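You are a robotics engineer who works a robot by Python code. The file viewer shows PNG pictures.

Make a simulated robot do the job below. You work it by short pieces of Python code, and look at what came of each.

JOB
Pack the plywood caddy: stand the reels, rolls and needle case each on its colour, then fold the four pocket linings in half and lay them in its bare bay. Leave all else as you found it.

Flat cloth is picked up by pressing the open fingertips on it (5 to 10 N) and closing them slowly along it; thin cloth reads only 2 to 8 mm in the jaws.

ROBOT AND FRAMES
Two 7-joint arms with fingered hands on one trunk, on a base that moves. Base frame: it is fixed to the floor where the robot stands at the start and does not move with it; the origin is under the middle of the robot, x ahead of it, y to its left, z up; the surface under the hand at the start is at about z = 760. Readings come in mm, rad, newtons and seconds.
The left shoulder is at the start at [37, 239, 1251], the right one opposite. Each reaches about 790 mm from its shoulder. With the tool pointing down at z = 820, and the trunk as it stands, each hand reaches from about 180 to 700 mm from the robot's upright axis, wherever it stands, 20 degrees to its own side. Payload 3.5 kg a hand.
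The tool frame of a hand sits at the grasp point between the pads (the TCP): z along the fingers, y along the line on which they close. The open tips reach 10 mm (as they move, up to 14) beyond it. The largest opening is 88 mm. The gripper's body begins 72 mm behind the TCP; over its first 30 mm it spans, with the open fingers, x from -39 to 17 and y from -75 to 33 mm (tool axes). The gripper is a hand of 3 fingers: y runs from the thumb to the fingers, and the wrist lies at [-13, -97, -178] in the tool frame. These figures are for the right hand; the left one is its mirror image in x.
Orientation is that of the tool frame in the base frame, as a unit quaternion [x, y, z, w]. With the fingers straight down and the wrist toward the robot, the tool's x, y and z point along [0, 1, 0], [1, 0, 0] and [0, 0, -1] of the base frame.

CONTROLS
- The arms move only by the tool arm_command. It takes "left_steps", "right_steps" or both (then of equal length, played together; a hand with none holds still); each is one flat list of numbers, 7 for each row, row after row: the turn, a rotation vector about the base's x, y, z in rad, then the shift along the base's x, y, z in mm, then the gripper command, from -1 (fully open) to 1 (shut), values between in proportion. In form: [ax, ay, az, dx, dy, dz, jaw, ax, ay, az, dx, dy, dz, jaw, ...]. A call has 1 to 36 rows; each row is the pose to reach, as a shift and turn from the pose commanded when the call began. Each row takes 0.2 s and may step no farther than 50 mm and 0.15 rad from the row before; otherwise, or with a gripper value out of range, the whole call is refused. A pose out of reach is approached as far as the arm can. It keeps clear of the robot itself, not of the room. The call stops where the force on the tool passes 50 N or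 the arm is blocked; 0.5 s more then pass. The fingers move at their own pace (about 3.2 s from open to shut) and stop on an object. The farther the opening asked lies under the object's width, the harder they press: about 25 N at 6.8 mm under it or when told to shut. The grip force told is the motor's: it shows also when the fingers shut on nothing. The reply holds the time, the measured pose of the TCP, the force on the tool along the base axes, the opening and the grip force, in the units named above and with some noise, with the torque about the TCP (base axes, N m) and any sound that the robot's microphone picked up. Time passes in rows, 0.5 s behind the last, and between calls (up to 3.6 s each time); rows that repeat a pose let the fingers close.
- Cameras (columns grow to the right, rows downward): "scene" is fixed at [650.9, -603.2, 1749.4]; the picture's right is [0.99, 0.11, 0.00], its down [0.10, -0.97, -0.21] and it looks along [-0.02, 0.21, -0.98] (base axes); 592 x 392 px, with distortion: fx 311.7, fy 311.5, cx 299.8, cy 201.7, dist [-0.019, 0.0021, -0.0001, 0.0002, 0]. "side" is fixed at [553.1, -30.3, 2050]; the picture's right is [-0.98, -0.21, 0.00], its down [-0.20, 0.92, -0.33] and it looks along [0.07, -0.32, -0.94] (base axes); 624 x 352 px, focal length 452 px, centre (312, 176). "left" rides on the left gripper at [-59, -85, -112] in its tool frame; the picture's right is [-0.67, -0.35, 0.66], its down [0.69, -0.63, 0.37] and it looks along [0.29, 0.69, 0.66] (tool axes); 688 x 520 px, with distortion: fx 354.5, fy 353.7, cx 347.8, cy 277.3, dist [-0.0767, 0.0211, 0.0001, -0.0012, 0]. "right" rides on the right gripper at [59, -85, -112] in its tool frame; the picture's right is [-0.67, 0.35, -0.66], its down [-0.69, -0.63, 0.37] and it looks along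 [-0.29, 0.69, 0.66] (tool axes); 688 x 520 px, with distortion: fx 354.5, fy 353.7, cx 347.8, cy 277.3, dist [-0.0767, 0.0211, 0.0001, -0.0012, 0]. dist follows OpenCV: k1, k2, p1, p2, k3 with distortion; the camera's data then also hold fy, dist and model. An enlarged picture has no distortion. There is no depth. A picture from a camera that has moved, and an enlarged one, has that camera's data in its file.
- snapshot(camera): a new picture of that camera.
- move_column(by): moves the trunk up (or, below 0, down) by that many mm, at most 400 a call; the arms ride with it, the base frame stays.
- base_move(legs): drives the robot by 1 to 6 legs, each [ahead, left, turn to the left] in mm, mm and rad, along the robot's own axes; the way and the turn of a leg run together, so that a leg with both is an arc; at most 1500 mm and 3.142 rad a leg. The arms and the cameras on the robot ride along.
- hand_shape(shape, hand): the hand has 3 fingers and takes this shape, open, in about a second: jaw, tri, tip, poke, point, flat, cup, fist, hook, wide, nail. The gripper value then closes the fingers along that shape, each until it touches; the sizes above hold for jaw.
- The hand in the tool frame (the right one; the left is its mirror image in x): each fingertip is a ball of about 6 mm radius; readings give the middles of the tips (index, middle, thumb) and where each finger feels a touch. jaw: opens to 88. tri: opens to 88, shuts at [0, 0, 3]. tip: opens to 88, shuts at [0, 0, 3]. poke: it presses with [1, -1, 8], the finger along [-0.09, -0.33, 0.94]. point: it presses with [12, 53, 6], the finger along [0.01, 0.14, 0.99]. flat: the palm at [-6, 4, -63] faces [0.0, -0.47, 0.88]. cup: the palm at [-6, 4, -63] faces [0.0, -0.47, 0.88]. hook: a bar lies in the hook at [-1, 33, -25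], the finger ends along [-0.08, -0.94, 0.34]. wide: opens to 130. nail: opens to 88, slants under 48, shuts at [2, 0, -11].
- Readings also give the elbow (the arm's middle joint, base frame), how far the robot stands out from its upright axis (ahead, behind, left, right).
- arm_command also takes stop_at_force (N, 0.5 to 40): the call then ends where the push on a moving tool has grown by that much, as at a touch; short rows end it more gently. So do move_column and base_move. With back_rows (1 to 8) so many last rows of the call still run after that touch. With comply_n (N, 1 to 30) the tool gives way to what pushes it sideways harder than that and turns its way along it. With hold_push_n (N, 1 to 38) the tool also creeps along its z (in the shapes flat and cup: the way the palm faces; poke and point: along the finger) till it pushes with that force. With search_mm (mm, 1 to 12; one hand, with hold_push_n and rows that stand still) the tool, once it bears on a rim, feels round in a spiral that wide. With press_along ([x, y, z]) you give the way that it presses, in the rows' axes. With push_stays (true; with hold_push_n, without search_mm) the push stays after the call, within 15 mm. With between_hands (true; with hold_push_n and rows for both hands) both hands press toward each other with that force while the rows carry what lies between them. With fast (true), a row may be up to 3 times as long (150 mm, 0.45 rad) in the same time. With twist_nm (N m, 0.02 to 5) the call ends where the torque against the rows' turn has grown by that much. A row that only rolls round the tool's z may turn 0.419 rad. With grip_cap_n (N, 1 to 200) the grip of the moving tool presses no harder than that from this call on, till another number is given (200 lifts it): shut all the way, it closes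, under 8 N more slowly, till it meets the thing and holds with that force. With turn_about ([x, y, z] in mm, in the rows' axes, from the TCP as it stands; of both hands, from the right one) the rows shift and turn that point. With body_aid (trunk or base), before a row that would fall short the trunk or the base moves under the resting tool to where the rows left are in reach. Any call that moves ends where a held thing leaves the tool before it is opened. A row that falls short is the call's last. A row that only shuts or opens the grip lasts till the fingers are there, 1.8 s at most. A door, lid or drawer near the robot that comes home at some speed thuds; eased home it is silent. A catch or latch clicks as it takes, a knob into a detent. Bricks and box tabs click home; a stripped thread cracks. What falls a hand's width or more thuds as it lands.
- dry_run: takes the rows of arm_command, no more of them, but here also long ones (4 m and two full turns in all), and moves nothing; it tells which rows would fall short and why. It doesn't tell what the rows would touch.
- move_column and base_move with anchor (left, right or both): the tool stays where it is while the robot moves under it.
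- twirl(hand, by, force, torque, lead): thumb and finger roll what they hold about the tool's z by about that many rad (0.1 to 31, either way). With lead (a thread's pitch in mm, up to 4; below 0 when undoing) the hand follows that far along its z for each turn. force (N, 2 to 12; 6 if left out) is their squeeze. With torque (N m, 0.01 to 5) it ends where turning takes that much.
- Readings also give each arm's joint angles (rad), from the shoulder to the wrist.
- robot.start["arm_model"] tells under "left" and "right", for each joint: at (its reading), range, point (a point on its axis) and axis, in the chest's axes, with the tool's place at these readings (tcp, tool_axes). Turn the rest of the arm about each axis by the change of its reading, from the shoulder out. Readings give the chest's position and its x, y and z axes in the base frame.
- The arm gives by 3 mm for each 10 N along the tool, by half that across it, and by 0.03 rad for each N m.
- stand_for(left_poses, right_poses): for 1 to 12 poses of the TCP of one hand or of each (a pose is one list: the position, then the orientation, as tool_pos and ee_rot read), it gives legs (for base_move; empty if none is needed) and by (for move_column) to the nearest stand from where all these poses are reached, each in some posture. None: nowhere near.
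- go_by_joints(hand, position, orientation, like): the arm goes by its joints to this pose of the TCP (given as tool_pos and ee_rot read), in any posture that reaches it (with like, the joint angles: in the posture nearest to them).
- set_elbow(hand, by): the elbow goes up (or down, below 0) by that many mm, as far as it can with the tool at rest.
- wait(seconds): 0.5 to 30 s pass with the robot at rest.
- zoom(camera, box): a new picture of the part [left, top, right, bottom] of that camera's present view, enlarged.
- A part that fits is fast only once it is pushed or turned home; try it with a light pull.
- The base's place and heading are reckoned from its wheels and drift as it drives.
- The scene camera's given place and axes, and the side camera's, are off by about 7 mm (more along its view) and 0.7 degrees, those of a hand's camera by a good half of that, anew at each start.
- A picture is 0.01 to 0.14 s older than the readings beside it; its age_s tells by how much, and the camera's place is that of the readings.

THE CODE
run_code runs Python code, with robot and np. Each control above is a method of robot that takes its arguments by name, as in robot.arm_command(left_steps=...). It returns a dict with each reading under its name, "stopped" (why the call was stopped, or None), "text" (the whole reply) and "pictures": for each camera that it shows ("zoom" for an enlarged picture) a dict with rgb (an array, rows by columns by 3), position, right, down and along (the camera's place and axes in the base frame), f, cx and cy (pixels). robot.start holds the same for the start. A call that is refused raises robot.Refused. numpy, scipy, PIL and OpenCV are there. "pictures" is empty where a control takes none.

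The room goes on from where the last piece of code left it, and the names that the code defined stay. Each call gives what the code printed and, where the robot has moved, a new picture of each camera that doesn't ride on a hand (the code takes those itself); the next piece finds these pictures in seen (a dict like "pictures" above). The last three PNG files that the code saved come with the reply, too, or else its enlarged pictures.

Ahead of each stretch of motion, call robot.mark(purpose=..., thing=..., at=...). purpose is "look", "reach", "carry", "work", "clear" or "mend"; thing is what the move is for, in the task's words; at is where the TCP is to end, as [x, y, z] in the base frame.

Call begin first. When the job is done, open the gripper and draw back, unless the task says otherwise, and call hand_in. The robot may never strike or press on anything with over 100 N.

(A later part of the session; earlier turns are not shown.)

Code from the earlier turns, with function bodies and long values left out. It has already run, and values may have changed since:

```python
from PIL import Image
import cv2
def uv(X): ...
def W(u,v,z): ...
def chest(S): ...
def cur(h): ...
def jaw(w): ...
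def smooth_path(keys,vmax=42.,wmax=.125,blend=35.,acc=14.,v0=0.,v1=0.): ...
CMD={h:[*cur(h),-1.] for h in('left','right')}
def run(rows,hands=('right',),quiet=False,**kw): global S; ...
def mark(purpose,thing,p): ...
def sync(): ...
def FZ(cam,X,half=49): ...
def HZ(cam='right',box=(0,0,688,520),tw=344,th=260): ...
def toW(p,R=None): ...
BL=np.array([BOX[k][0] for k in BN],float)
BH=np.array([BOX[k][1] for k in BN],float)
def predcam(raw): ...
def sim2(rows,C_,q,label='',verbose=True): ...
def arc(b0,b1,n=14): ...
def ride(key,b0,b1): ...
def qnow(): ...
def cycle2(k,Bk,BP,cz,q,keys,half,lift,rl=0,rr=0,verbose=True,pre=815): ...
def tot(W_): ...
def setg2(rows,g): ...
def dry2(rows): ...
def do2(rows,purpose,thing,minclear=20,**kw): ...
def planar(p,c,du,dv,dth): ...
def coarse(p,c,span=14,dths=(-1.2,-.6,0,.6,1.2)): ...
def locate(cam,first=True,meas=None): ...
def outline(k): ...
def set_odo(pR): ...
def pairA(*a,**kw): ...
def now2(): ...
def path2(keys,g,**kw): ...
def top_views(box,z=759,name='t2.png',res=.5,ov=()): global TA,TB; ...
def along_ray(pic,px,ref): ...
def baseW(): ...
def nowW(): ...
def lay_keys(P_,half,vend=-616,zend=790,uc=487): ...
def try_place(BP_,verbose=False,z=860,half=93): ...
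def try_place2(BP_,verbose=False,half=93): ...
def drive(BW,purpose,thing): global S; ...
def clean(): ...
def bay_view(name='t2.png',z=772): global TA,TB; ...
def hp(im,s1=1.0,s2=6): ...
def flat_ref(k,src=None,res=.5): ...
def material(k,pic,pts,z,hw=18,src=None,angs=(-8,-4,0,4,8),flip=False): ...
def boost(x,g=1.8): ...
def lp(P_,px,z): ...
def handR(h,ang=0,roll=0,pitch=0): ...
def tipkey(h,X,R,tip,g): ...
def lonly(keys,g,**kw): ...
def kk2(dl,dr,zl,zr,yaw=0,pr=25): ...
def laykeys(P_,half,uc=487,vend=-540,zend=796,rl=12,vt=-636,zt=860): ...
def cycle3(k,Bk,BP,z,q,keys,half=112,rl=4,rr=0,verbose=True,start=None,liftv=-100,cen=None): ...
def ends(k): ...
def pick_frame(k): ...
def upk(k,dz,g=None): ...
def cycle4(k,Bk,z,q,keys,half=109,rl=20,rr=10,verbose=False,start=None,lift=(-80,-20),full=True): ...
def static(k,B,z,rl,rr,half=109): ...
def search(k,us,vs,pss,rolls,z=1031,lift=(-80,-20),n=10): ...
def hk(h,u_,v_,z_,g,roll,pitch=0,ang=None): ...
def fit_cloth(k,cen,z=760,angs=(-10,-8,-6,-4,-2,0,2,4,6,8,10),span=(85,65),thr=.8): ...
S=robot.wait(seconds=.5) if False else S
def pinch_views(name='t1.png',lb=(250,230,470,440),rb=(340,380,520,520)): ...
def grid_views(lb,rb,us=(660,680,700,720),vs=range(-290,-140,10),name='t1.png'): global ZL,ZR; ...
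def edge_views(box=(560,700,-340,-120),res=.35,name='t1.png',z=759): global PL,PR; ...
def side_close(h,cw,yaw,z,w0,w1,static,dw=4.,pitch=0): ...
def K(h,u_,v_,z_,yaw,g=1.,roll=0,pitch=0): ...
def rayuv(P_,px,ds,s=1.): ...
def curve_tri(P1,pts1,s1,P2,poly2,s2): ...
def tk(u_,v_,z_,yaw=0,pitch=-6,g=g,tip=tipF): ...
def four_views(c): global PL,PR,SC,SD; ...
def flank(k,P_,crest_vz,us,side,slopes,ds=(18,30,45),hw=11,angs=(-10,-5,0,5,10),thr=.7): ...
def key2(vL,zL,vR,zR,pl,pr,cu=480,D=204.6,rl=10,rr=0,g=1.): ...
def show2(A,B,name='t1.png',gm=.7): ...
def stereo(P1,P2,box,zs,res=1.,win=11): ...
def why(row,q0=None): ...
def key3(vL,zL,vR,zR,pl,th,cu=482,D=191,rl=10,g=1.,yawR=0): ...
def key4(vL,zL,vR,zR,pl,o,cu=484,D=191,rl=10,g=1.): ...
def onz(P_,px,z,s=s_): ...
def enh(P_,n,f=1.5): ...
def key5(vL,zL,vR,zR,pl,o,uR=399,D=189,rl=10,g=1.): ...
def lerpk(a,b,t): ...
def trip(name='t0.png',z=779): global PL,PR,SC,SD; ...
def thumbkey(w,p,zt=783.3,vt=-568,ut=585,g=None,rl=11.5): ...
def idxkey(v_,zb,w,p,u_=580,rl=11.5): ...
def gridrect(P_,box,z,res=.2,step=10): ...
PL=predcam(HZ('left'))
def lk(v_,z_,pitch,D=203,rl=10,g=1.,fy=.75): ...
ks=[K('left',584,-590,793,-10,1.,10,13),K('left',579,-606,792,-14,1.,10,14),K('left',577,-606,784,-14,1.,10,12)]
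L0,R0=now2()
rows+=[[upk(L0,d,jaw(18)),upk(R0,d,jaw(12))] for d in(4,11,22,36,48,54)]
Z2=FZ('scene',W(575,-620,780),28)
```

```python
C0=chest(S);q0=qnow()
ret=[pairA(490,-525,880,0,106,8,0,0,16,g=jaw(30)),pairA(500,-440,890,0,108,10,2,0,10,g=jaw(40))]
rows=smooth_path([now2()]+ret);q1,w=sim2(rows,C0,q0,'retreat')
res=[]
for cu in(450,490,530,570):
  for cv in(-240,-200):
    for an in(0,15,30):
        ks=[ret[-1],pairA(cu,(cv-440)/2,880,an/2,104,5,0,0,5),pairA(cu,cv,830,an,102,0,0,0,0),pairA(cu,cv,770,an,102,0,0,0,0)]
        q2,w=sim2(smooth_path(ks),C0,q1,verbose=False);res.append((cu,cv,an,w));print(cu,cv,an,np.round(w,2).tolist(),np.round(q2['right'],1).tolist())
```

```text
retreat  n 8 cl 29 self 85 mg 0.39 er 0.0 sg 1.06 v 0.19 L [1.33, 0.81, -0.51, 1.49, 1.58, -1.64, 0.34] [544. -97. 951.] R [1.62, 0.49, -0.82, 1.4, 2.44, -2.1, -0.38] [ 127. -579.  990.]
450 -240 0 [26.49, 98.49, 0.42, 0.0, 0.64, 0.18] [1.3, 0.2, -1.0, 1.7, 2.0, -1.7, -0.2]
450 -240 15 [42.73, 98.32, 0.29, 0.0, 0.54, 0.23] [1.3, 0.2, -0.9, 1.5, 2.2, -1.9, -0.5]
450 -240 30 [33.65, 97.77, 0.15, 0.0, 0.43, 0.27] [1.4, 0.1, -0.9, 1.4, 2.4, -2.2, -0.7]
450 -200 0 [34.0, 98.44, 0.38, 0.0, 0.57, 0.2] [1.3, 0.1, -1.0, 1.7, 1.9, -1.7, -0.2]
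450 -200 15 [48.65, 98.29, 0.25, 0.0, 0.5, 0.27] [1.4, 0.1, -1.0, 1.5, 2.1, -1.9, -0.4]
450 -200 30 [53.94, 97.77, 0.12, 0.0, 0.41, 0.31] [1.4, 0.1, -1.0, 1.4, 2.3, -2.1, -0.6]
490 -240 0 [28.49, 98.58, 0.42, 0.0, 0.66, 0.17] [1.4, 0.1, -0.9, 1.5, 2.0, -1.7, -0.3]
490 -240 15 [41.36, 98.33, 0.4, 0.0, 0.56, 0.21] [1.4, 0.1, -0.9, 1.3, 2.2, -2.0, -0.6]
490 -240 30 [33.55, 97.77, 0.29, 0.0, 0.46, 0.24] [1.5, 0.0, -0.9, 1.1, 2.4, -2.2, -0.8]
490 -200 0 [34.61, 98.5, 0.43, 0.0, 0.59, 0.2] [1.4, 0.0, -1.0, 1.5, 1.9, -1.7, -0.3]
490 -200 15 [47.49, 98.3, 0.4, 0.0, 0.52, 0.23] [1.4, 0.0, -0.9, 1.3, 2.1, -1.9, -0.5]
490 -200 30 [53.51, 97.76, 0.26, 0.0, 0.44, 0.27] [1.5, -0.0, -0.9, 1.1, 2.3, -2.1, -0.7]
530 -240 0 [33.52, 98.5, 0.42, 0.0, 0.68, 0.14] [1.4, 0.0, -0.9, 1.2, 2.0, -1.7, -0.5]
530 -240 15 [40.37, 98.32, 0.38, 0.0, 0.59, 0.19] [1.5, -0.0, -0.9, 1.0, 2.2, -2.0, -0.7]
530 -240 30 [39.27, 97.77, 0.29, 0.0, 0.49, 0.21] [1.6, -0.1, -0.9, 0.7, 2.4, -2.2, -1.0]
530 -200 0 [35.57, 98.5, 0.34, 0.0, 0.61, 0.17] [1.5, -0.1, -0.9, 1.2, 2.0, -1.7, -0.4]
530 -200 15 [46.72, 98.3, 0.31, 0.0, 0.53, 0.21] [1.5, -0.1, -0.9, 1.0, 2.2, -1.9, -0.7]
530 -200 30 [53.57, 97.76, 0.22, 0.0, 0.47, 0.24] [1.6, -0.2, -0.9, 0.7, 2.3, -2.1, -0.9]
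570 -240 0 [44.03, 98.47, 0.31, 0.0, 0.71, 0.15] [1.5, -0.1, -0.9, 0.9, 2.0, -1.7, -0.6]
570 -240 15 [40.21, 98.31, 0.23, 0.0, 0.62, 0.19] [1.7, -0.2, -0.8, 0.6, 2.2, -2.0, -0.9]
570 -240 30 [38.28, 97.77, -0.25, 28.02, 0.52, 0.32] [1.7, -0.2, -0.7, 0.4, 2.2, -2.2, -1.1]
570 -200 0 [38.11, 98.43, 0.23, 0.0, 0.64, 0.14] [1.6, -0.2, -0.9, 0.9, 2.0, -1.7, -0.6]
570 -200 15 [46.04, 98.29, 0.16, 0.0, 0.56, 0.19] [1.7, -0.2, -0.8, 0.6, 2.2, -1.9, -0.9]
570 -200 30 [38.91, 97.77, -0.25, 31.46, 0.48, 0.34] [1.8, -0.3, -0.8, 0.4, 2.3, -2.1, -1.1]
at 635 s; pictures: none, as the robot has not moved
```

```python
L0,R0=now2()
for yaw,rl,pt in((0,0,0),(15,0,0),(30,0,0),(0,6,0)):
    g=jaw(60)
    ks=[K('left',580,-575,880,-8,jaw(25),10,10),K('left',600,-400,890,0,g,10,5),K('left',650,-130,850,yaw,g,rl,pt),K('left',660,-62,800,yaw,g,rl,pt),K('left',660,-62,770,yaw,g,rl,pt)]
    rows=smooth_path([now2()]+[[k,R0] for k in ks]);q1,w=sim2(rows,C0,q0,'y%d in'%yaw)
    rows=smooth_path([[ks[-1],R0],[K('left',404,-272,770,yaw,g,rl,pt),R0]]);q2,w=sim2(rows,C0,q1,'  slide')
    k3=[[K('left',404,-272,770,yaw,g,rl,pt),R0],[K('left',420,-268,815,yaw,g,rl,pt),R0],[K('left',590,-230,815,0,g,0,0),R0],[K('left',590,-230,770,0,g,0,0),R0]]
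    q3,w=sim2(smooth_path(k3),C0,q2,'  far')
```

```text
y0 in    n18 cl 27 self 86 mg 0.50 er 0.0 sg 0.49 v 0.19 L [0.06, 1.2, 0.37, 1.68, 2.14, -1.52, -0.42] [457. 198. 917.] R [1.46, 0.6, -0.72, 1.32, 2.32, -2.05, -0.54] [  84. -601.  956.]
  slide  n11 cl 11 self 198 mg 0.05 er 0.0 sg 0.67 v 0.18 L [0.6, 1.01, -0.44, 2.47, 1.36, -1.56, 0.83] [502.  78. 864.] R [1.46, 0.6, -0.72, 1.32, 2.32, -2.05, -0.54] [  84. -601.  956.]
  far    n 9 cl 19 self 195 mg 0.04 er 0.0 sg 0.65 v 0.18 L [0.49, 1.13, -0.1, 1.93, 1.77, -1.4, 0.08] [504. 117. 895.] R [1.46, 0.6, -0.72, 1.32, 2.32, -2.05, -0.54] [  84. -601.  956.]
y15 in   n18 cl 27 self 86 mg 0.50 er 0.0 sg 0.47 v 0.19 L [-0.03, 1.18, 0.43, 1.8, 1.94, -1.38, -0.16] [442. 211. 914.] R [1.46, 0.6, -0.72, 1.32, 2.32, -2.05, -0.54] [  84. -601.  956.]
  slide  n11 cl 8 self 198 mg 0.02 er 21.7 sg 0.66 v 0.19 L [0.62, 0.97, -0.5, 2.49, 1.23, -1.75, 1.22] [499.  67. 854.] R [1.46, 0.6, -0.72, 1.32, 2.32, -2.05, -0.54] [  84. -601.  956.]
  far    n 9 cl 18 self 196 mg 0.02 er 29.6 sg 0.69 v 0.28 L [0.49, 1.09, -0.07, 1.93, 1.77, -1.45, 0.09] [500. 113. 885.] R [1.46, 0.6, -0.72, 1.32, 2.32, -2.05, -0.54] [  84. -601.  956.]
y30 in   n18 cl 27 self 86 mg 0.50 er 0.0 sg 0.43 v 0.22 L [-0.1, 1.18, 0.45, 1.91, 1.71, -1.27, 0.16] [433. 221. 918.] R [1.46, 0.6, -0.72, 1.32, 2.32, -2.05, -0.54] [  84. -601.  956.]
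  slide  n11 cl 6 self 199 mg 0.02 er 44.9 sg 0.66 v 0.19 L [0.66, 0.9, -0.58, 2.49, 1.19, -2.03, 1.62] [496.  46. 841.] R [1.46, 0.6, -0.72, 1.32, 2.32, -2.05, -0.54] [  84. -601.  956.]
  far    n 9 cl -2 self 197 mg 0.02 er 54.1 sg 0.79 v 0.39 L [0.49, 0.99, 0.01, 1.93, 1.76, -1.58, 0.11] [490. 101. 860.] R [1.46, 0.6, -0.72, 1.32, 2.32, -2.05, -0.54] [  84. -601.  956.]
y0 in    n18 cl 27 self 86 mg 0.50 er 0.0 sg 0.49 v 0.19 L [0.01, 1.16, 0.42, 1.77, 2.03, -1.46, -0.44] [445. 205. 909.] R [1.46, 0.6, -0.72, 1.32, 2.32, -2.05, -0.54] [  84. -601.  956.]
  slide  n11 cl 5 self 197 mg 0.02 er 11.4 sg 0.70 v 0.19 L [0.61, 0.96, -0.47, 2.49, 1.27, -1.68, 0.87] [498.  69. 853.] R [1.46, 0.6, -0.72, 1.32, 2.32, -2.05, -0.54] [  84. -601.  956.]
  far    n 9 cl 16 self 194 mg 0.02 er 18.5 sg 0.69 v 0.20 L [0.49, 1.1, -0.07, 1.93, 1.77, -1.45, 0.09] [500. 113. 886.] R [1.46, 0.6, -0.72, 1.32, 2.32, -2.05, -0.54] [  84. -601.  956.]
at 635 s; pictures: none, as the robot has not moved
```

```python
for pu,pv,yaw,rl,pt in((700,-52,0,0,0),(700,-52,-15,0,0),(715,-45,-15,0,0),(715,-45,-8,4,0)):
    g=jaw(60);du,dv=515-746.5,-210+15.6
    ks=[K('left',580,-575,880,-8,jaw(25),10,10),K('left',610,-400,890,0,g,10,5),K('left',pu-12,-130,850,yaw,g,rl,pt),K('left',pu,pv,800,yaw,g,rl,pt),K('left',pu,pv,770,yaw,g,rl,pt)]
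    rows=smooth_path([now2()]+[[k,R0] for k in ks]);q1,w=sim2(rows,C0,q0,'y%d in'%yaw)
    ke=K('left',pu+du,pv+dv,770,yaw+2.6,g,rl,pt)
    rows=smooth_path([[ks[-1],R0],[ke,R0]]);q2,w=sim2(rows,C0,q1,'  slide')
    k3=[[ke,R0],[upk(ke,40),R0],[K('left',617,-210,815,0,g,0,0),R0],[K('left',617,-210,770,0,g,0,0),R0]]
    q3,w=sim2(smooth_path(k3),C0,q2,'  far')
    print(dry2(smooth_path([now2()]+[[k,R0] for k in ks+[ke]])))
```

```text
y0 in    n18 cl 27 self 86 mg 0.51 er 0.0 sg 0.50 v 0.18 L [0.19, 1.24, 0.29, 1.48, 2.2, -1.57, -0.52] [477. 179. 924.] R [1.46, 0.6, -0.72, 1.32, 2.32, -2.05, -0.54] [  84. -601.  956.]
  slide  n10 cl 27 self 234 mg 0.16 er 0.0 sg 0.63 v 0.18 L [0.47, 1.15, -0.26, 2.35, 1.47, -1.38, 0.59] [500. 122. 893.] R [1.46, 0.6, -0.72, 1.32, 2.32, -2.05, -0.54] [  84. -601.  956.]
  far    n 9 cl 27 self 229 mg 0.14 er 0.0 sg 0.59 v 0.17 L [0.47, 1.18, -0.08, 1.84, 1.85, -1.36, -0.04] [505. 127. 908.] R [1.46, 0.6, -0.72, 1.32, 2.32, -2.05, -0.54] [  84. -601.  956.]
True
y-15 in  n18 cl 27 self 86 mg 0.43 er 0.0 sg 0.51 v 0.18 L [0.32, 1.27, 0.18, 1.34, 2.38, -1.76, -0.71] [494. 160. 931.] R [1.46, 0.6, -0.72, 1.32, 2.32, -2.05, -0.54] [  84. -601.  956.]
  slide  n10 cl 27 self 234 mg 0.25 er 0.0 sg 0.61 v 0.15 L [0.49, 1.14, -0.25, 2.26, 1.69, -1.38, 0.23] [503. 117. 893.] R [1.46, 0.6, -0.72, 1.32, 2.32, -2.05, -0.54] [  84. -601.  956.]
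  far    n 9 cl 27 self 229 mg 0.23 er 0.0 sg 0.60 v 0.11 L [0.47, 1.19, -0.08, 1.84, 1.85, -1.36, -0.04] [505. 127. 908.] R [1.46, 0.6, -0.72, 1.32, 2.32, -2.05, -0.54] [  84. -601.  956.]
True
y-15 in  n18 cl 27 self 86 mg 0.41 er 0.0 sg 0.52 v 0.19 L [0.38, 1.27, 0.14, 1.25, 2.4, -1.8, -0.75] [501. 151. 934.] R [1.46, 0.6, -0.72, 1.32, 2.32, -2.05, -0.54] [  84. -601.  956.]
  slide  n10 cl 27 self 245 mg 0.29 er 0.0 sg 0.60 v 0.16 L [0.47, 1.17, -0.21, 2.22, 1.73, -1.36, 0.16] [502. 124. 899.] R [1.46, 0.6, -0.72, 1.32, 2.32, -2.05, -0.54] [  84. -601.  956.]
  far    n 8 cl 27 self 240 mg 0.27 er 0.0 sg 0.59 v 0.12 L [0.47, 1.19, -0.09, 1.84, 1.86, -1.35, -0.05] [506. 127. 911.] R [1.46, 0.6, -0.72, 1.32, 2.32, -2.05, -0.54] [  84. -601.  956.]
True
y-8 in   n18 cl 27 self 86 mg 0.51 er 0.0 sg 0.52 v 0.19 L [0.25, 1.24, 0.27, 1.39, 2.25, -1.64, -0.7] [484. 170. 925.] R [1.46, 0.6, -0.72, 1.32, 2.32, -2.05, -0.54] [  84. -601.  956.]
  slide  n10 cl 27 self 244 mg 0.21 er 0.0 sg 0.63 v 0.16 L [0.44, 1.16, -0.21, 2.31, 1.54, -1.36, 0.35] [497. 128. 895.] R [1.46, 0.6, -0.72, 1.32, 2.32, -2.05, -0.54] [  84. -601.  956.]
  far    n 8 cl 27 self 239 mg 0.19 er 0.0 sg 0.59 v 0.15 L [0.47, 1.19, -0.08, 1.84, 1.85, -1.36, -0.04] [505. 127. 908.] R [1.46, 0.6, -0.72, 1.32, 2.32, -2.05, -0.54] [  84. -601.  956.]
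True
at 635 s; pictures: scene, side
```

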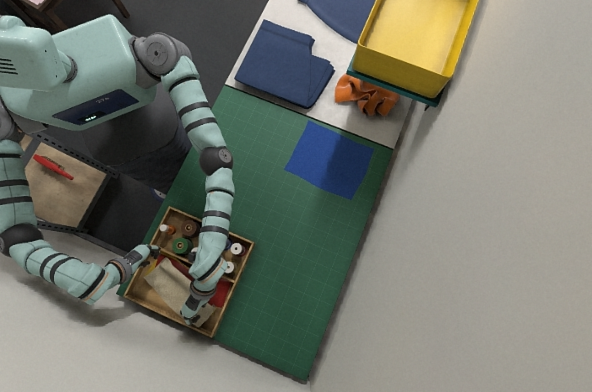

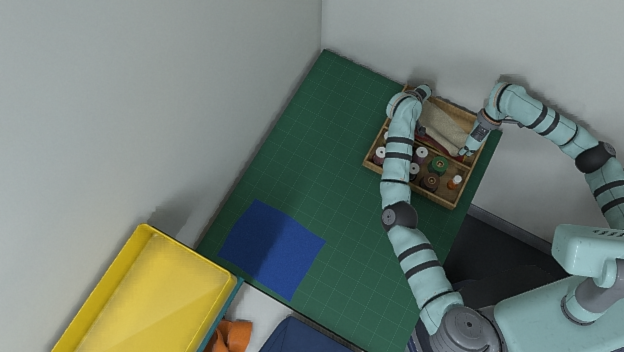

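```python
g=jaw(60);yaw=-10;pu,pv=700,-52
ks=[K('left',580,-575,880,-8,jaw(25),10,10),K('left',612,-400,890,-4,g,9,5),K('left',pu-14,-130,846,yaw,g,2,1),K('left',pu,pv,795,yaw,g,0,1),K('left',pu,pv,774,yaw,g,0,1)]
rows=smooth_path([now2()]+[[k,R0] for k in ks],blend=25,v1=2)
q,w=sim2(rows,chest(S),qnow(),'in')
mark('reach','blue pocket lining',ks[-1][0])
r=run([[x[0]] for x in rows],('left',))
trip('t0.png',772)
top_views((590,900,-160,130),759,'t1.png',.45)
```

```text
in       n18 cl 27 self 86 mg 0.49 er 0.0 sg 0.53 v 0.17 L [0.27, 1.25, 0.24, 1.39, 2.34, -1.71, -0.65] [488. 167. 927.] R [1.46, 0.6, -0.72, 1.32, 2.32, -2.05, -0.54] [  84. -601.  956.]
t=639.8 stopped=None
 left tcp(uvz) [704.  -66.8 775.3] cmd [704.5 -68.7 775.1] F(uvz) [-0.5  1.6  0.5] gap 58.1 grip 0.0 elbow [483.9 172.4 936. ] q [0.248, 1.281, 0.223, 1.388, 2.36, -1.676, -0.677] tips [[-4.3, 35.3, 3.3], [8.9, 35.7, 4.2], [0.0, -36.1, 2.6]]
  >> left joints allow a turn about the tool's z of: [0.873, -2.618]
at 640 s; pictures: scene, side, t0.png, t1.png
```

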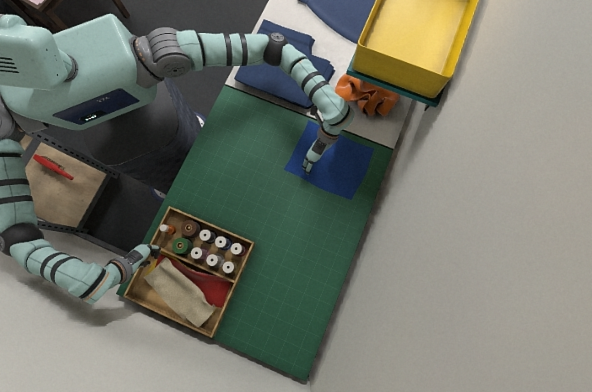

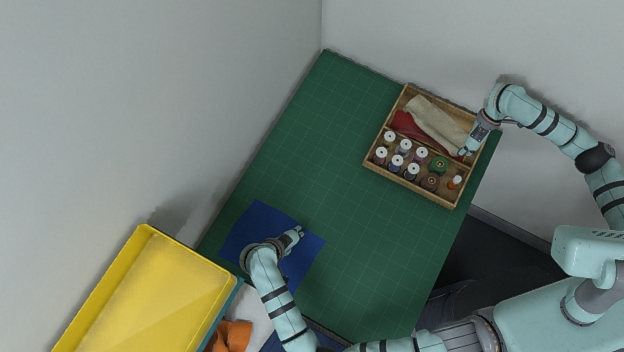

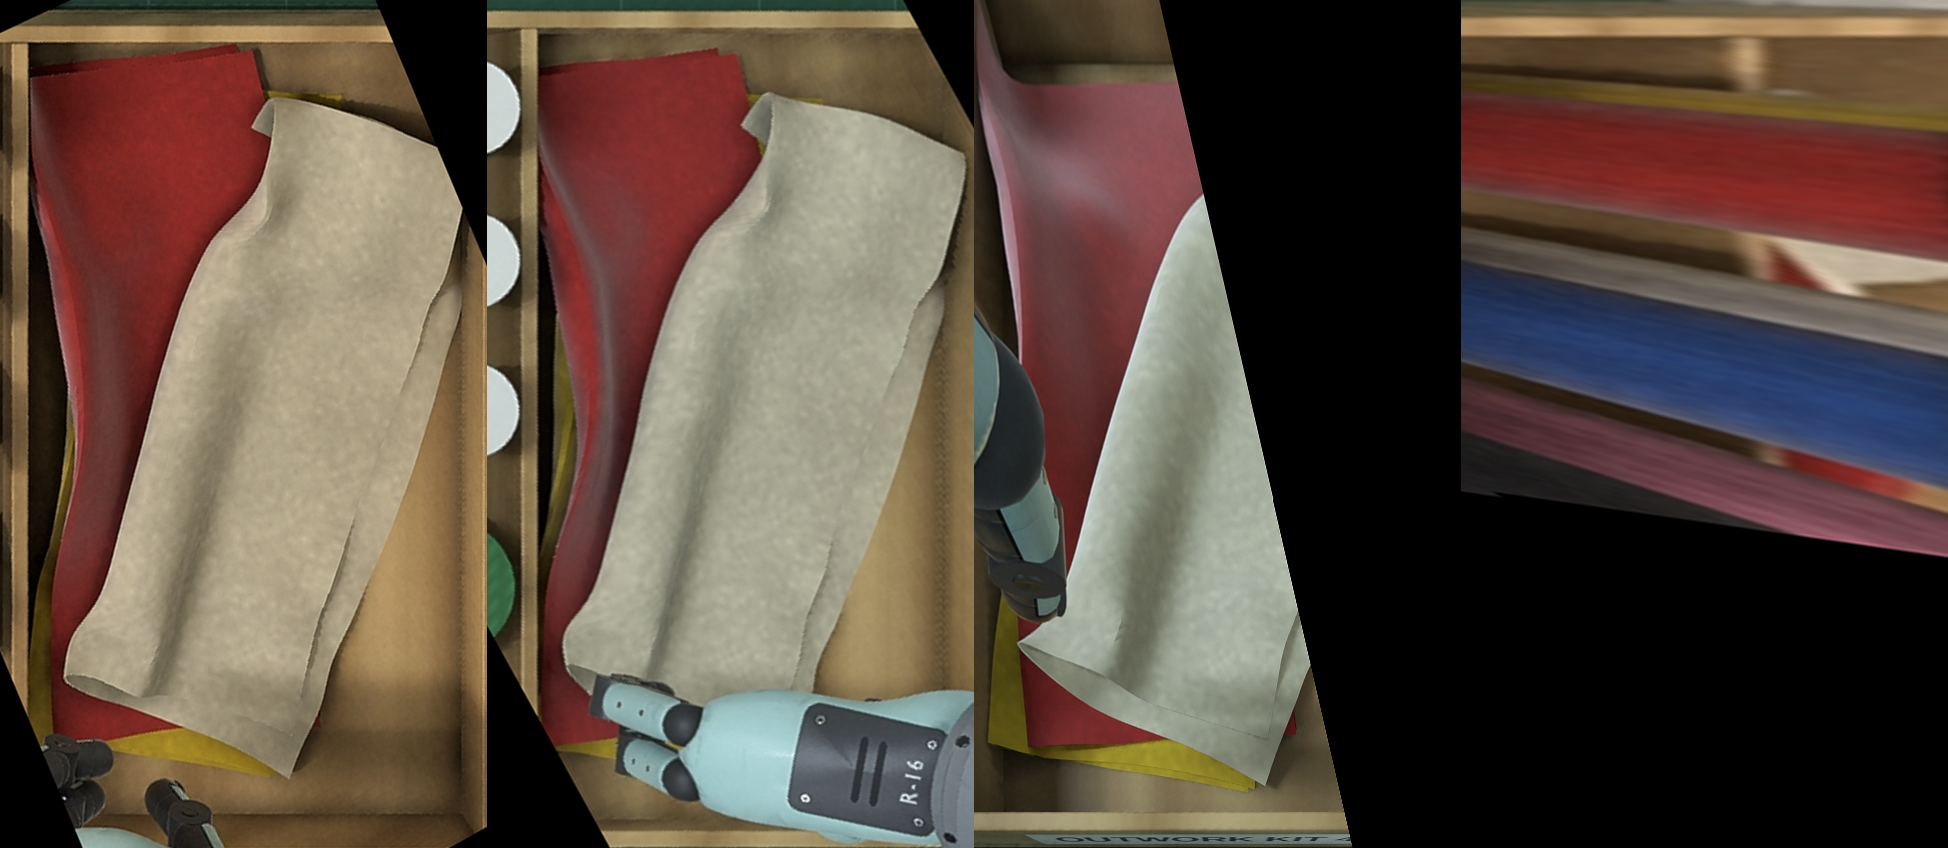

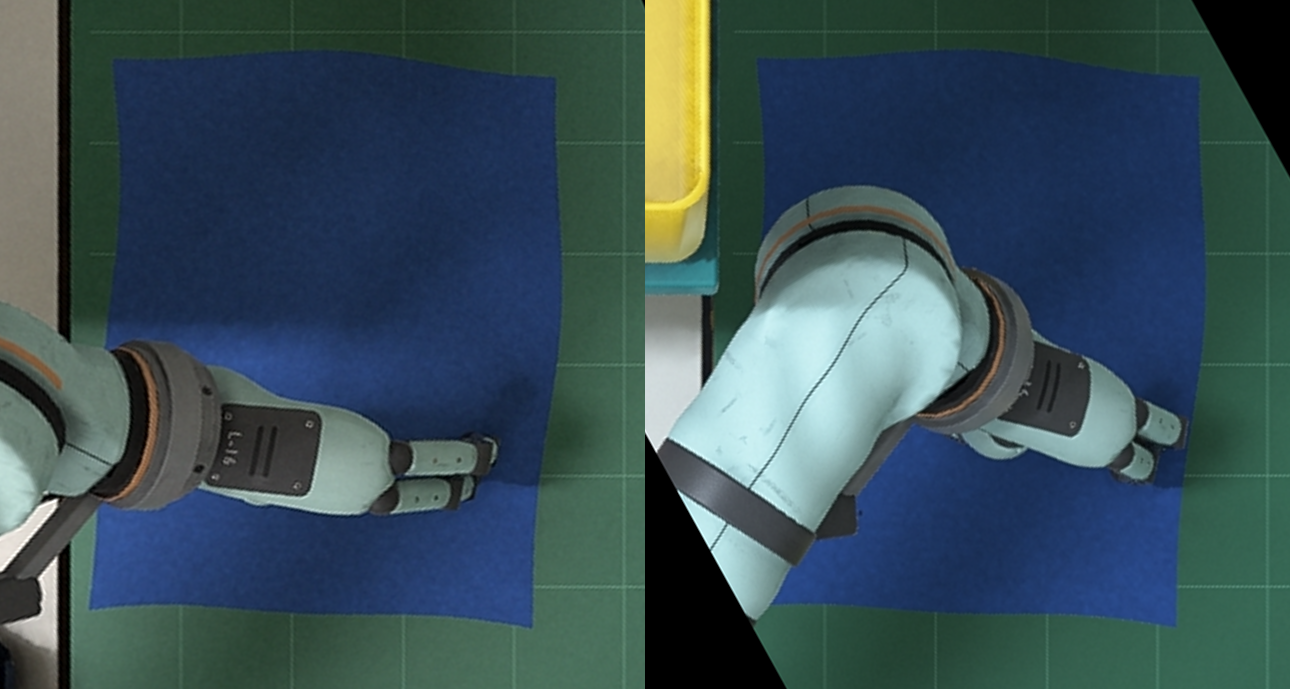

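```python
Z2=FZ('scene',W(560,-615,780),30);Z3=FZ('side',W(560,-615,780),32)
for P_,nm in((Z2,'S'),(Z3,'D')):
  for o in material('beige',P_,[(u_,v_) for u_ in(510,530,550,565,580) for v_ in(-608,-622,-638)],780,hw=10,angs=(0,5,10,15,20,25,30,35)):
    if o[2]>.72: print(nm,o)
Image.fromarray(np.hstack([gridrect(P_,(490,625,-675,-540),778,.17) for P_ in(Z2,Z3)])).save('t0.png')
PL=predcam(robot.zoom(camera='left',box=[300,0,688,290])['pictures']['zoom']);enh(PL,'t1.png')
```

```text
S (510, -608, 0.93, 11.0, -75.0, 15.0)
S (510, -622, 0.88, 14.5, -89.0, 15.0)
S (510, -638, 0.83, -40.5, -100.0, 15.0)
S (530, -608, 0.75, 32.0, -67.5, 25.0)
S (530, -638, 0.86, 40.5, -97.0, 25.0)
S (550, -608, 0.88, 55.0, -56.5, 20.0)
S (550, -638, 0.83, 65.0, -86.0, 20.0)
S (565, -608, 0.88, 70.5, -51.5, 20.0)
S (565, -622, 0.9, 75.0, -64.5, 15.0)
S (565, -638, 0.82, 80.0, -81.0, 15.0)
S (580, -622, 0.91, 90.5, -60.0, 20.0)
S (580, -638, 0.97, 117.5, 35.0, 30.0)
D (510, -608, 0.93, 15.5, -77.5, 15.0)
D (510, -622, 0.94, 19.5, -91.5, 20.0)
D (510, -638, 0.83, -70.5, -99.5, 20.0)
D (530, -608, 0.82, 35.0, -69.0, 30.0)
D (530, -638, 0.89, 44.5, -98.0, 25.0)
D (550, -608, 0.85, 55.5, -56.5, 20.0)
D (550, -622, 0.8, 59.5, -69.0, 25.0)
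D (550, -638, 0.79, 65.0, -86.0, 25.0)
D (565, -608, 0.83, 72.0, -52.0, 15.0)
D (565, -622, 0.87, 75.0, -64.0, 15.0)
D (565, -638, 0.85, 79.5, -80.0, 20.0)
D (580, -622, 0.91, 90.5, -59.5, 20.0)
D (580, -638, 0.9, 114.5, 59.5, 30.0)
at 640 s; pictures: t0.png, t1.png
```

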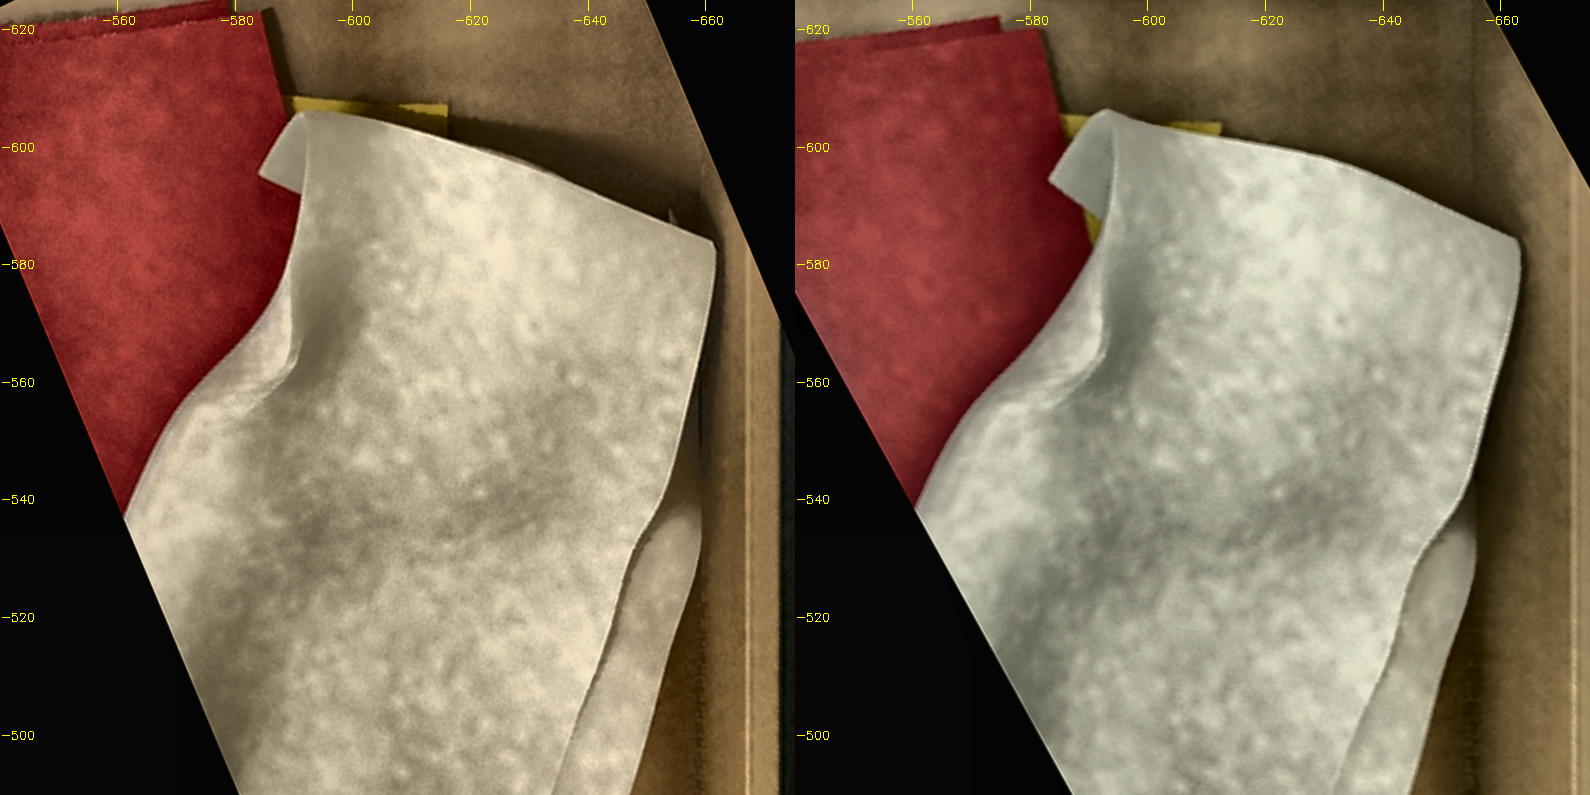

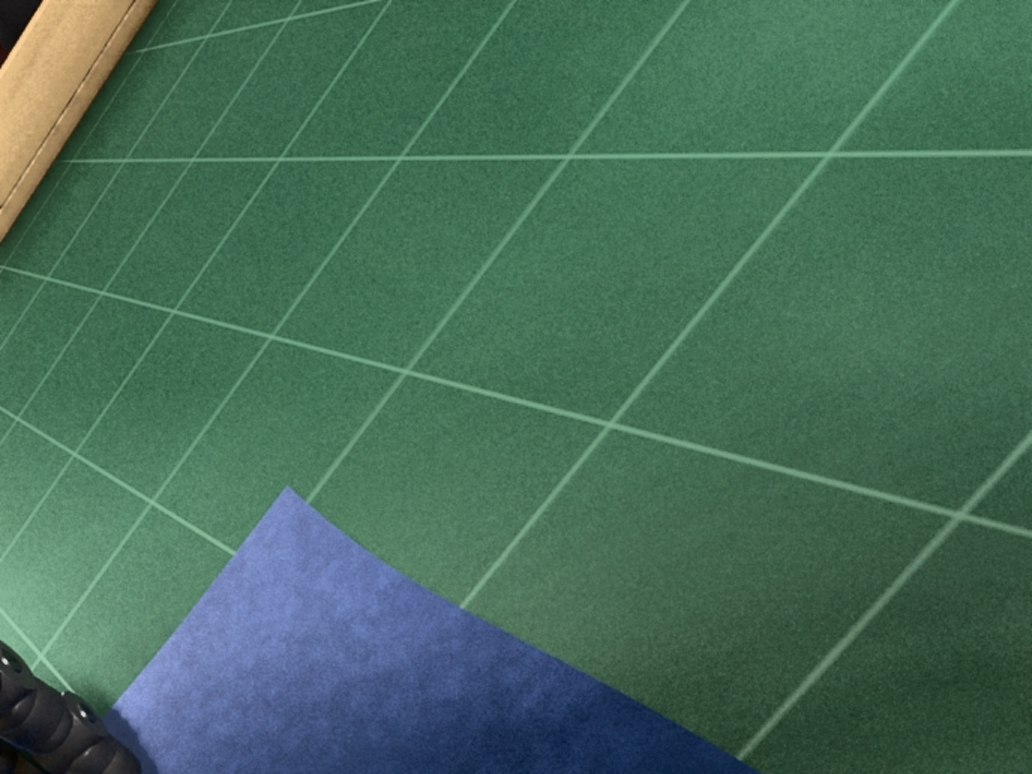

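```python
du,dv=515-746.5,-210+15.6
k0=K('left',pu,pv,770,yaw,g,0,1);ke=K('left',pu+du,pv+dv,770,yaw+2.6,g,0,1)
mark('carry','blue pocket lining',ke[0])
rows=[[k0]]*3+smooth_path([[k0],[ke]],vmax=18,acc=5)
print(len(rows))
r=run(rows,('left',),hold_push_n=7,press_along=[0,0,-1])
print(uv(toW(cur('left')[0])))
top_views((360,680,-345,-70),759,'t1.png',.45)
```

```text
23
t=645.1 stopped=None
 left tcp(uvz) [ 467.7 -254.   769.4] cmd [ 467.7 -254.   769.4] F(uvz) [3.  1.3 7.7] gap 53.5 grip 0.1 elbow [498.3 127.7 903. ] q [0.464, 1.18, -0.253, 2.297, 1.597, -1.304, 0.318] tips [[-5.8, 27.1, 2.9], [8.7, 29.1, 3.5], [3.6, -39.0, 2.6]]
  >> left joints allow a turn about the tool's z of: [4.538, -1.396]
[ 468.5 -244.   768.3]
at 645 s; pictures: scene, side, t1.png
```

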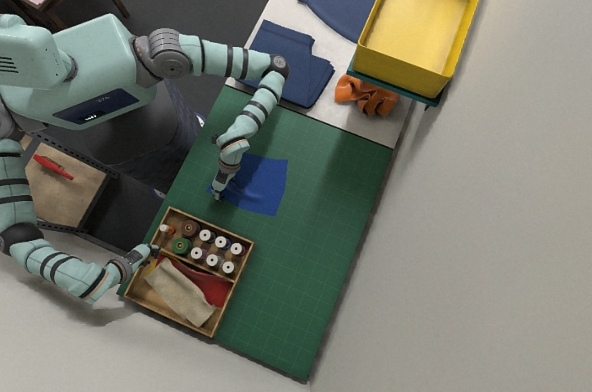

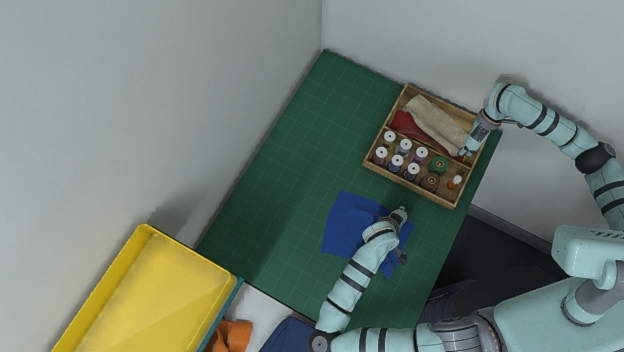

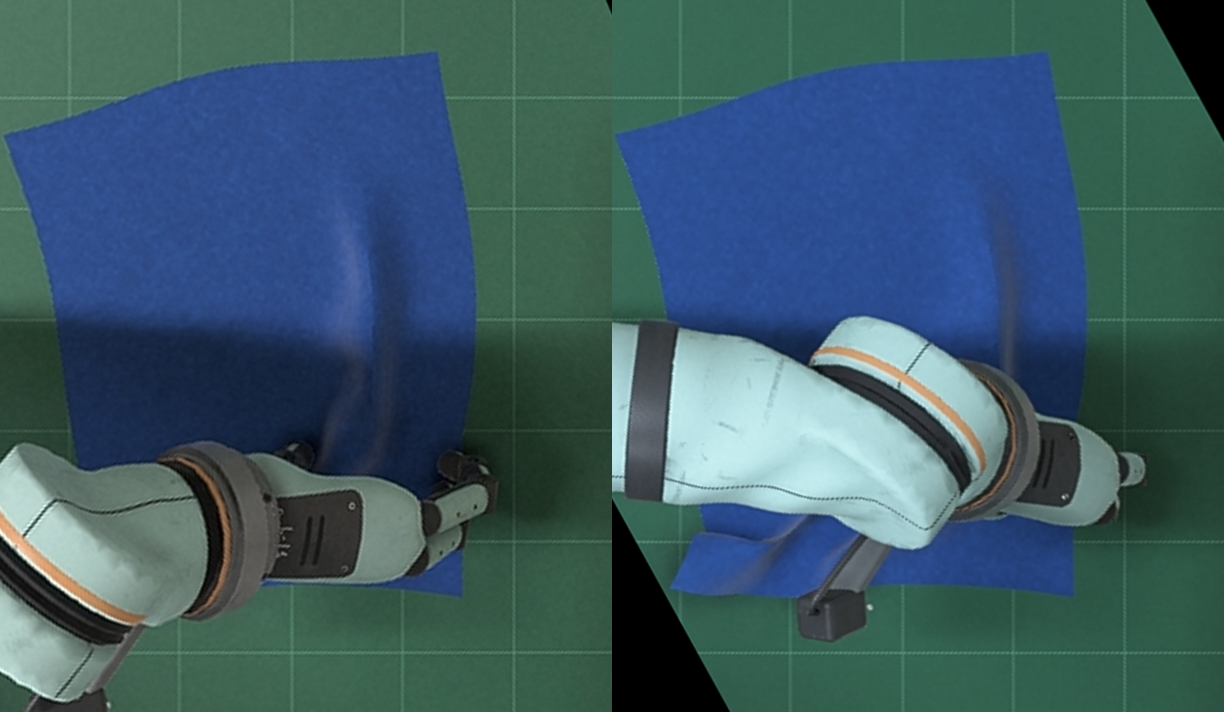

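```python
k1=K('left',pu+du+12,pv+dv+6,768.3,yaw+2.6,jaw(74),0,1);k0=tuple(CMD['left'])
mark('work','blue pocket lining',k1[0])
rows=[[lerpk((k0[0],k0[1],jaw(60)),k1,t)] for t in(.2,.45,.7,.9,1)]
r=run(rows,('left',),hold_push_n=6,press_along=[0,0,-1])
sync()
ks=[K('left',486,-238,790,-6,jaw(74),0,0),K('left',560,-200,815,3,jaw(72),0,0),K('left',622,-171,800,9,jaw(72),0,0)]
rows=smooth_path([[tuple(CMD['left'])]]+[[k] for k in ks],blend=14,vmax=34)
mark('reach','blue pocket lining',ks[-1][0])
r=run(rows,('left',))
top_views((380,690,-320,-40),759,'t1.png',.45)
```

```text
t=646.6 stopped=None
 left tcp(uvz) [ 478.  -252.4  769.5] cmd [ 478.  -252.4  769.5] F(uvz) [-1.9 -4.1  3.7] gap 74.9 grip 0.0 elbow [498.4 130.8 906. ] q [0.45, 1.192, -0.229, 2.26, 1.644, -1.281, 0.26] tips [[-5.5, 42.8, 3.5], [8.9, 42.2, 3.6], [-1.1, -46.1, 2.0]]
  >> left joints allow a turn about the tool's z of: [4.538, -1.396]
t=648.8 stopped=None
 left tcp(uvz) [ 624.2 -184.5  798.8] cmd [ 623.2 -185.4  801.1] F(uvz) [ 0.6 -0.6  0.8] gap 71.0 grip 0.0 elbow [489.8 170.  949. ] q [0.274, 1.337, 0.079, 1.93, 1.866, -1.255, 0.07] tips [[-4.6, 42.5, 2.9], [9.4, 41.8, 2.4], [0.4, -43.2, 1.7]]
  >> left joints allow a turn about the tool's z of: [1.571, -1.745]
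at 649 s; pictures: scene, side, t1.png
```

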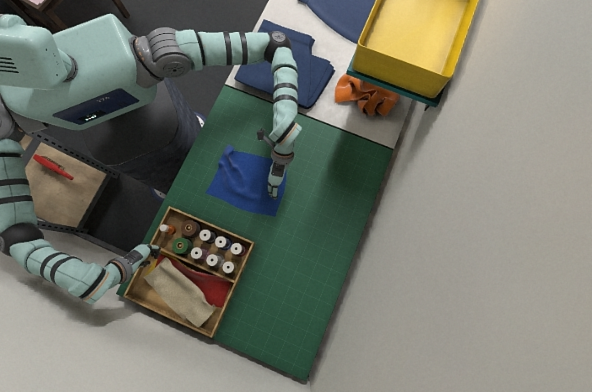

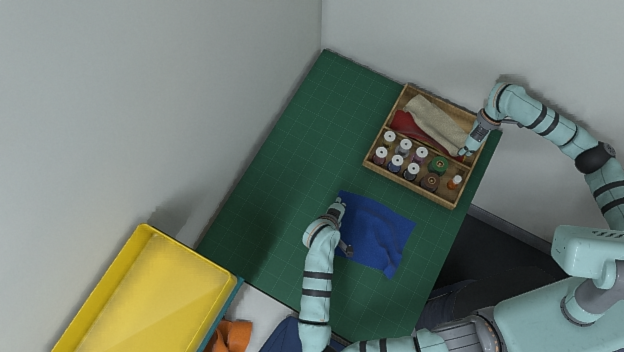

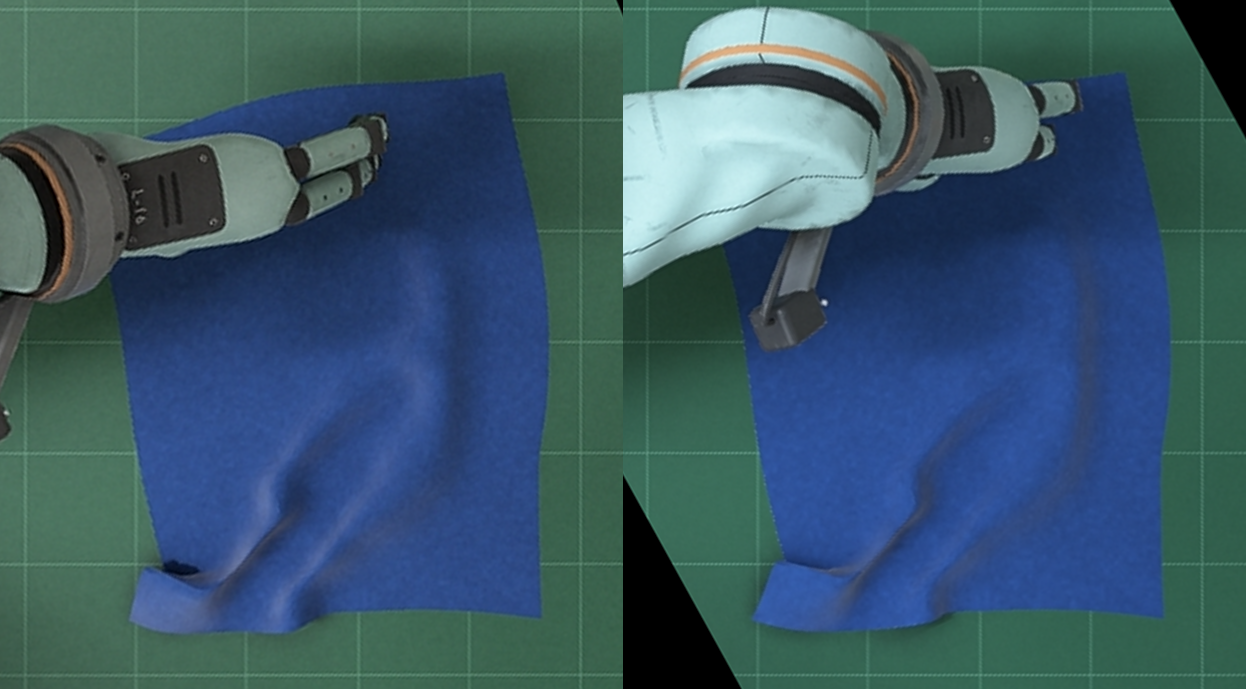

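```python
ka=K('left',619,-173,773,10,jaw(72),0,1)
rows=smooth_path([[tuple(CMD['left'])],[ka]],vmax=14,acc=8,v1=2)
r=run(rows,('left',),quiet=True)
k0=K('left',619,-173,770,10,jaw(72),0,1);ke=K('left',657,-195,770,6,jaw(72),0,1)
mark('work','blue pocket lining',ke[0])
rows=[[k0]]*2+smooth_path([[k0],[ke]],vmax=8,acc=4)
r=run(rows,('left',),hold_push_n=8,press_along=[0,0,-1])
print(uv(toW(cur('left')[0])))
top_views((410,720,-340,-60),759,'t1.png',.45)
```

```text
t=652.0 stopped=None
 left tcp(uvz) [ 656.5 -209.1  769.4] cmd [ 656.5 -209.1  769.4] F(uvz) [-3.9  3.2  8.2] gap 72.8 grip 0.0 elbow [502.9 133.3 920. ] q [0.464, 1.223, -0.077, 1.724, 1.862, -1.285, -0.096] tips [[-4.6, 42.5, 2.9], [9.5, 44.4, 3.2], [0.4, -43.2, 1.7]]
  >> left joints allow a turn about the tool's z of: [1.745, -1.92]
[ 656.  -193.7  768.3]
at 652 s; pictures: scene, side, t1.png
```

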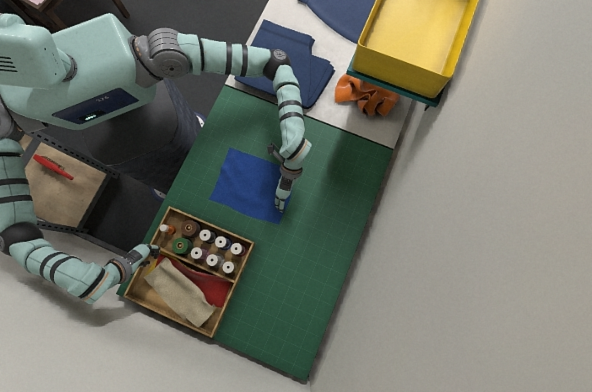

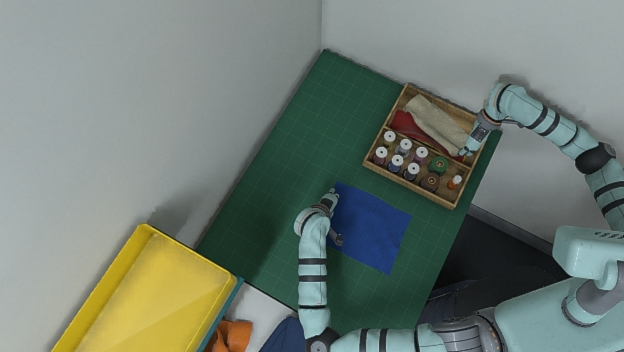

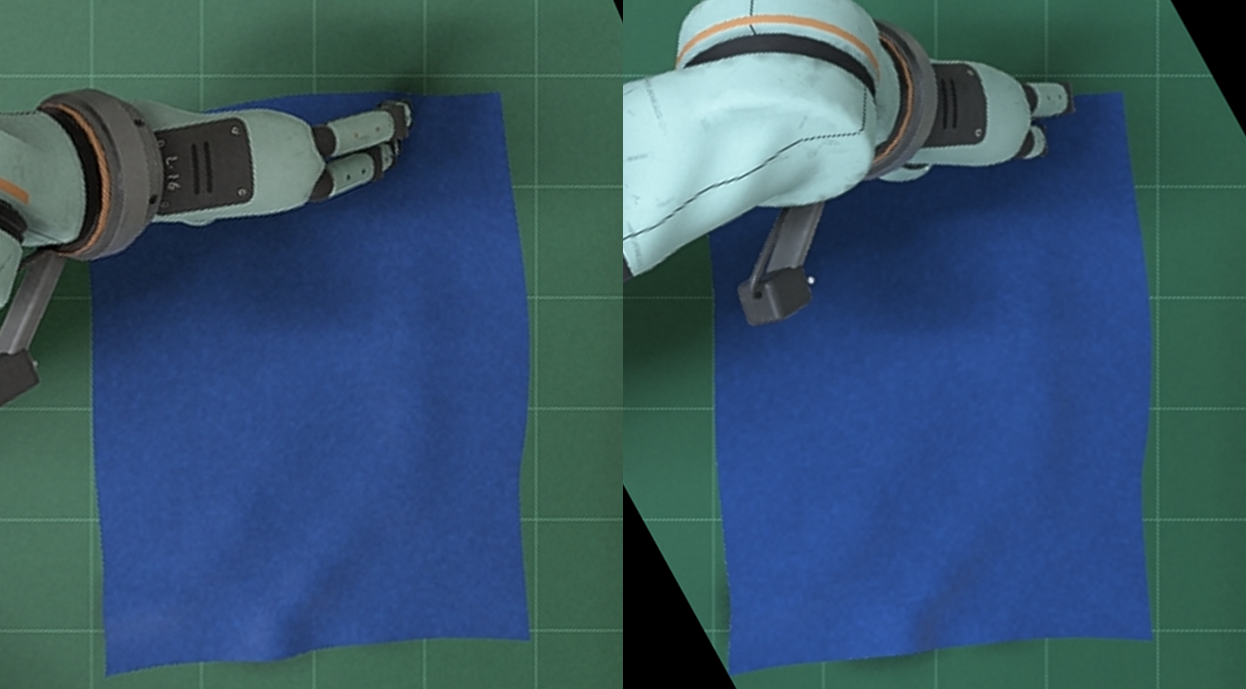

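```python
SC=FZ('scene',W(550,-195,759),62)
pts=[(u_,v_) for u_ in(445,470,520,570,600) for v_ in(-135,-165,-200,-235,-265)]+[(640,-260),(620,-230),(655,-262)]
ms=[o for o in material('blue',SC,pts,759,hw=14,angs=(-12,-8,-4,0,4,8)) if o[2]>.6]
for o in ms: print(o)
PL=predcam(HZ('left'))
Image.fromarray(np.hstack([gridrect(PL,(560,700,-310,-70),759,.3),gridrect(SC,(560,700,-310,-70),759,.3)])).save('t0.png')
for o in material('blue',PL,[(u_,v_) for u_ in(600,620,640) for v_ in(-170,-195,-220)],759,hw=14,angs=(-12,-8,-4,0,4,8)): print('L',o)
```

```text
(445, -135, 0.69, -96.0, 70.5, -4.0)
(445, -165, 0.7, -99.5, 40.0, -4.0)
(445, -235, 0.79, -108.0, -36.0, -4.0)
(445, -265, 0.74, -109.5, -66.0, -4.0)
(470, -135, 0.82, -71.0, 69.5, -4.0)
(470, -200, 0.64, -78.5, 0.0, 0.0)
(470, -235, 0.81, -83.0, -37.0, -4.0)
(470, -265, 0.83, -84.5, -67.5, -4.0)
(520, -135, 0.74, -21.5, 66.5, -4.0)
(520, -165, 0.79, -24.0, 36.5, -4.0)
(520, -200, 0.63, -27.0, 0.0, 0.0)
(520, -235, 0.85, -31.5, -38.5, -4.0)
(520, -265, 0.74, -34.0, -70.0, -4.0)
(570, -135, 0.71, 28.5, 62.0, -4.0)
(570, -165, 0.74, 26.0, 32.5, -4.0)
(570, -235, 0.7, 18.5, -40.5, 0.0)
(570, -265, 0.62, 16.0, -72.5, -4.0)
(600, -165, 0.67, 56.0, 30.0, -8.0)
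(600, -200, 0.75, 52.5, -5.0, -4.0)
(600, -235, 0.74, 48.0, -42.5, -4.0)
(600, -265, 0.75, 46.0, -73.5, -4.0)
(655, -262, 0.67, 101.5, -73.5, -4.0)
L (600, -170, 0.65, 53.5, 25.0, -4.0)
L (600, -195, 0.8, 51.0, -0.5, -4.0)
L (600, -220, 0.69, 48.0, -26.5, -4.0)
L (620, -170, 0.68, 74.0, 23.5, -8.0)
L (620, -195, 0.78, 71.0, -2.0, -4.0)
L (620, -220, 0.55, -5.5, 66.0, -4.0)
L (640, -170, 0.59, 94.5, 22.0, -4.0)
L (640, -195, 0.83, 91.5, -4.0, -8.0)
L (640, -220, 0.6, 88.5, -30.5, -4.0)
at 652 s; pictures: t0.png
```

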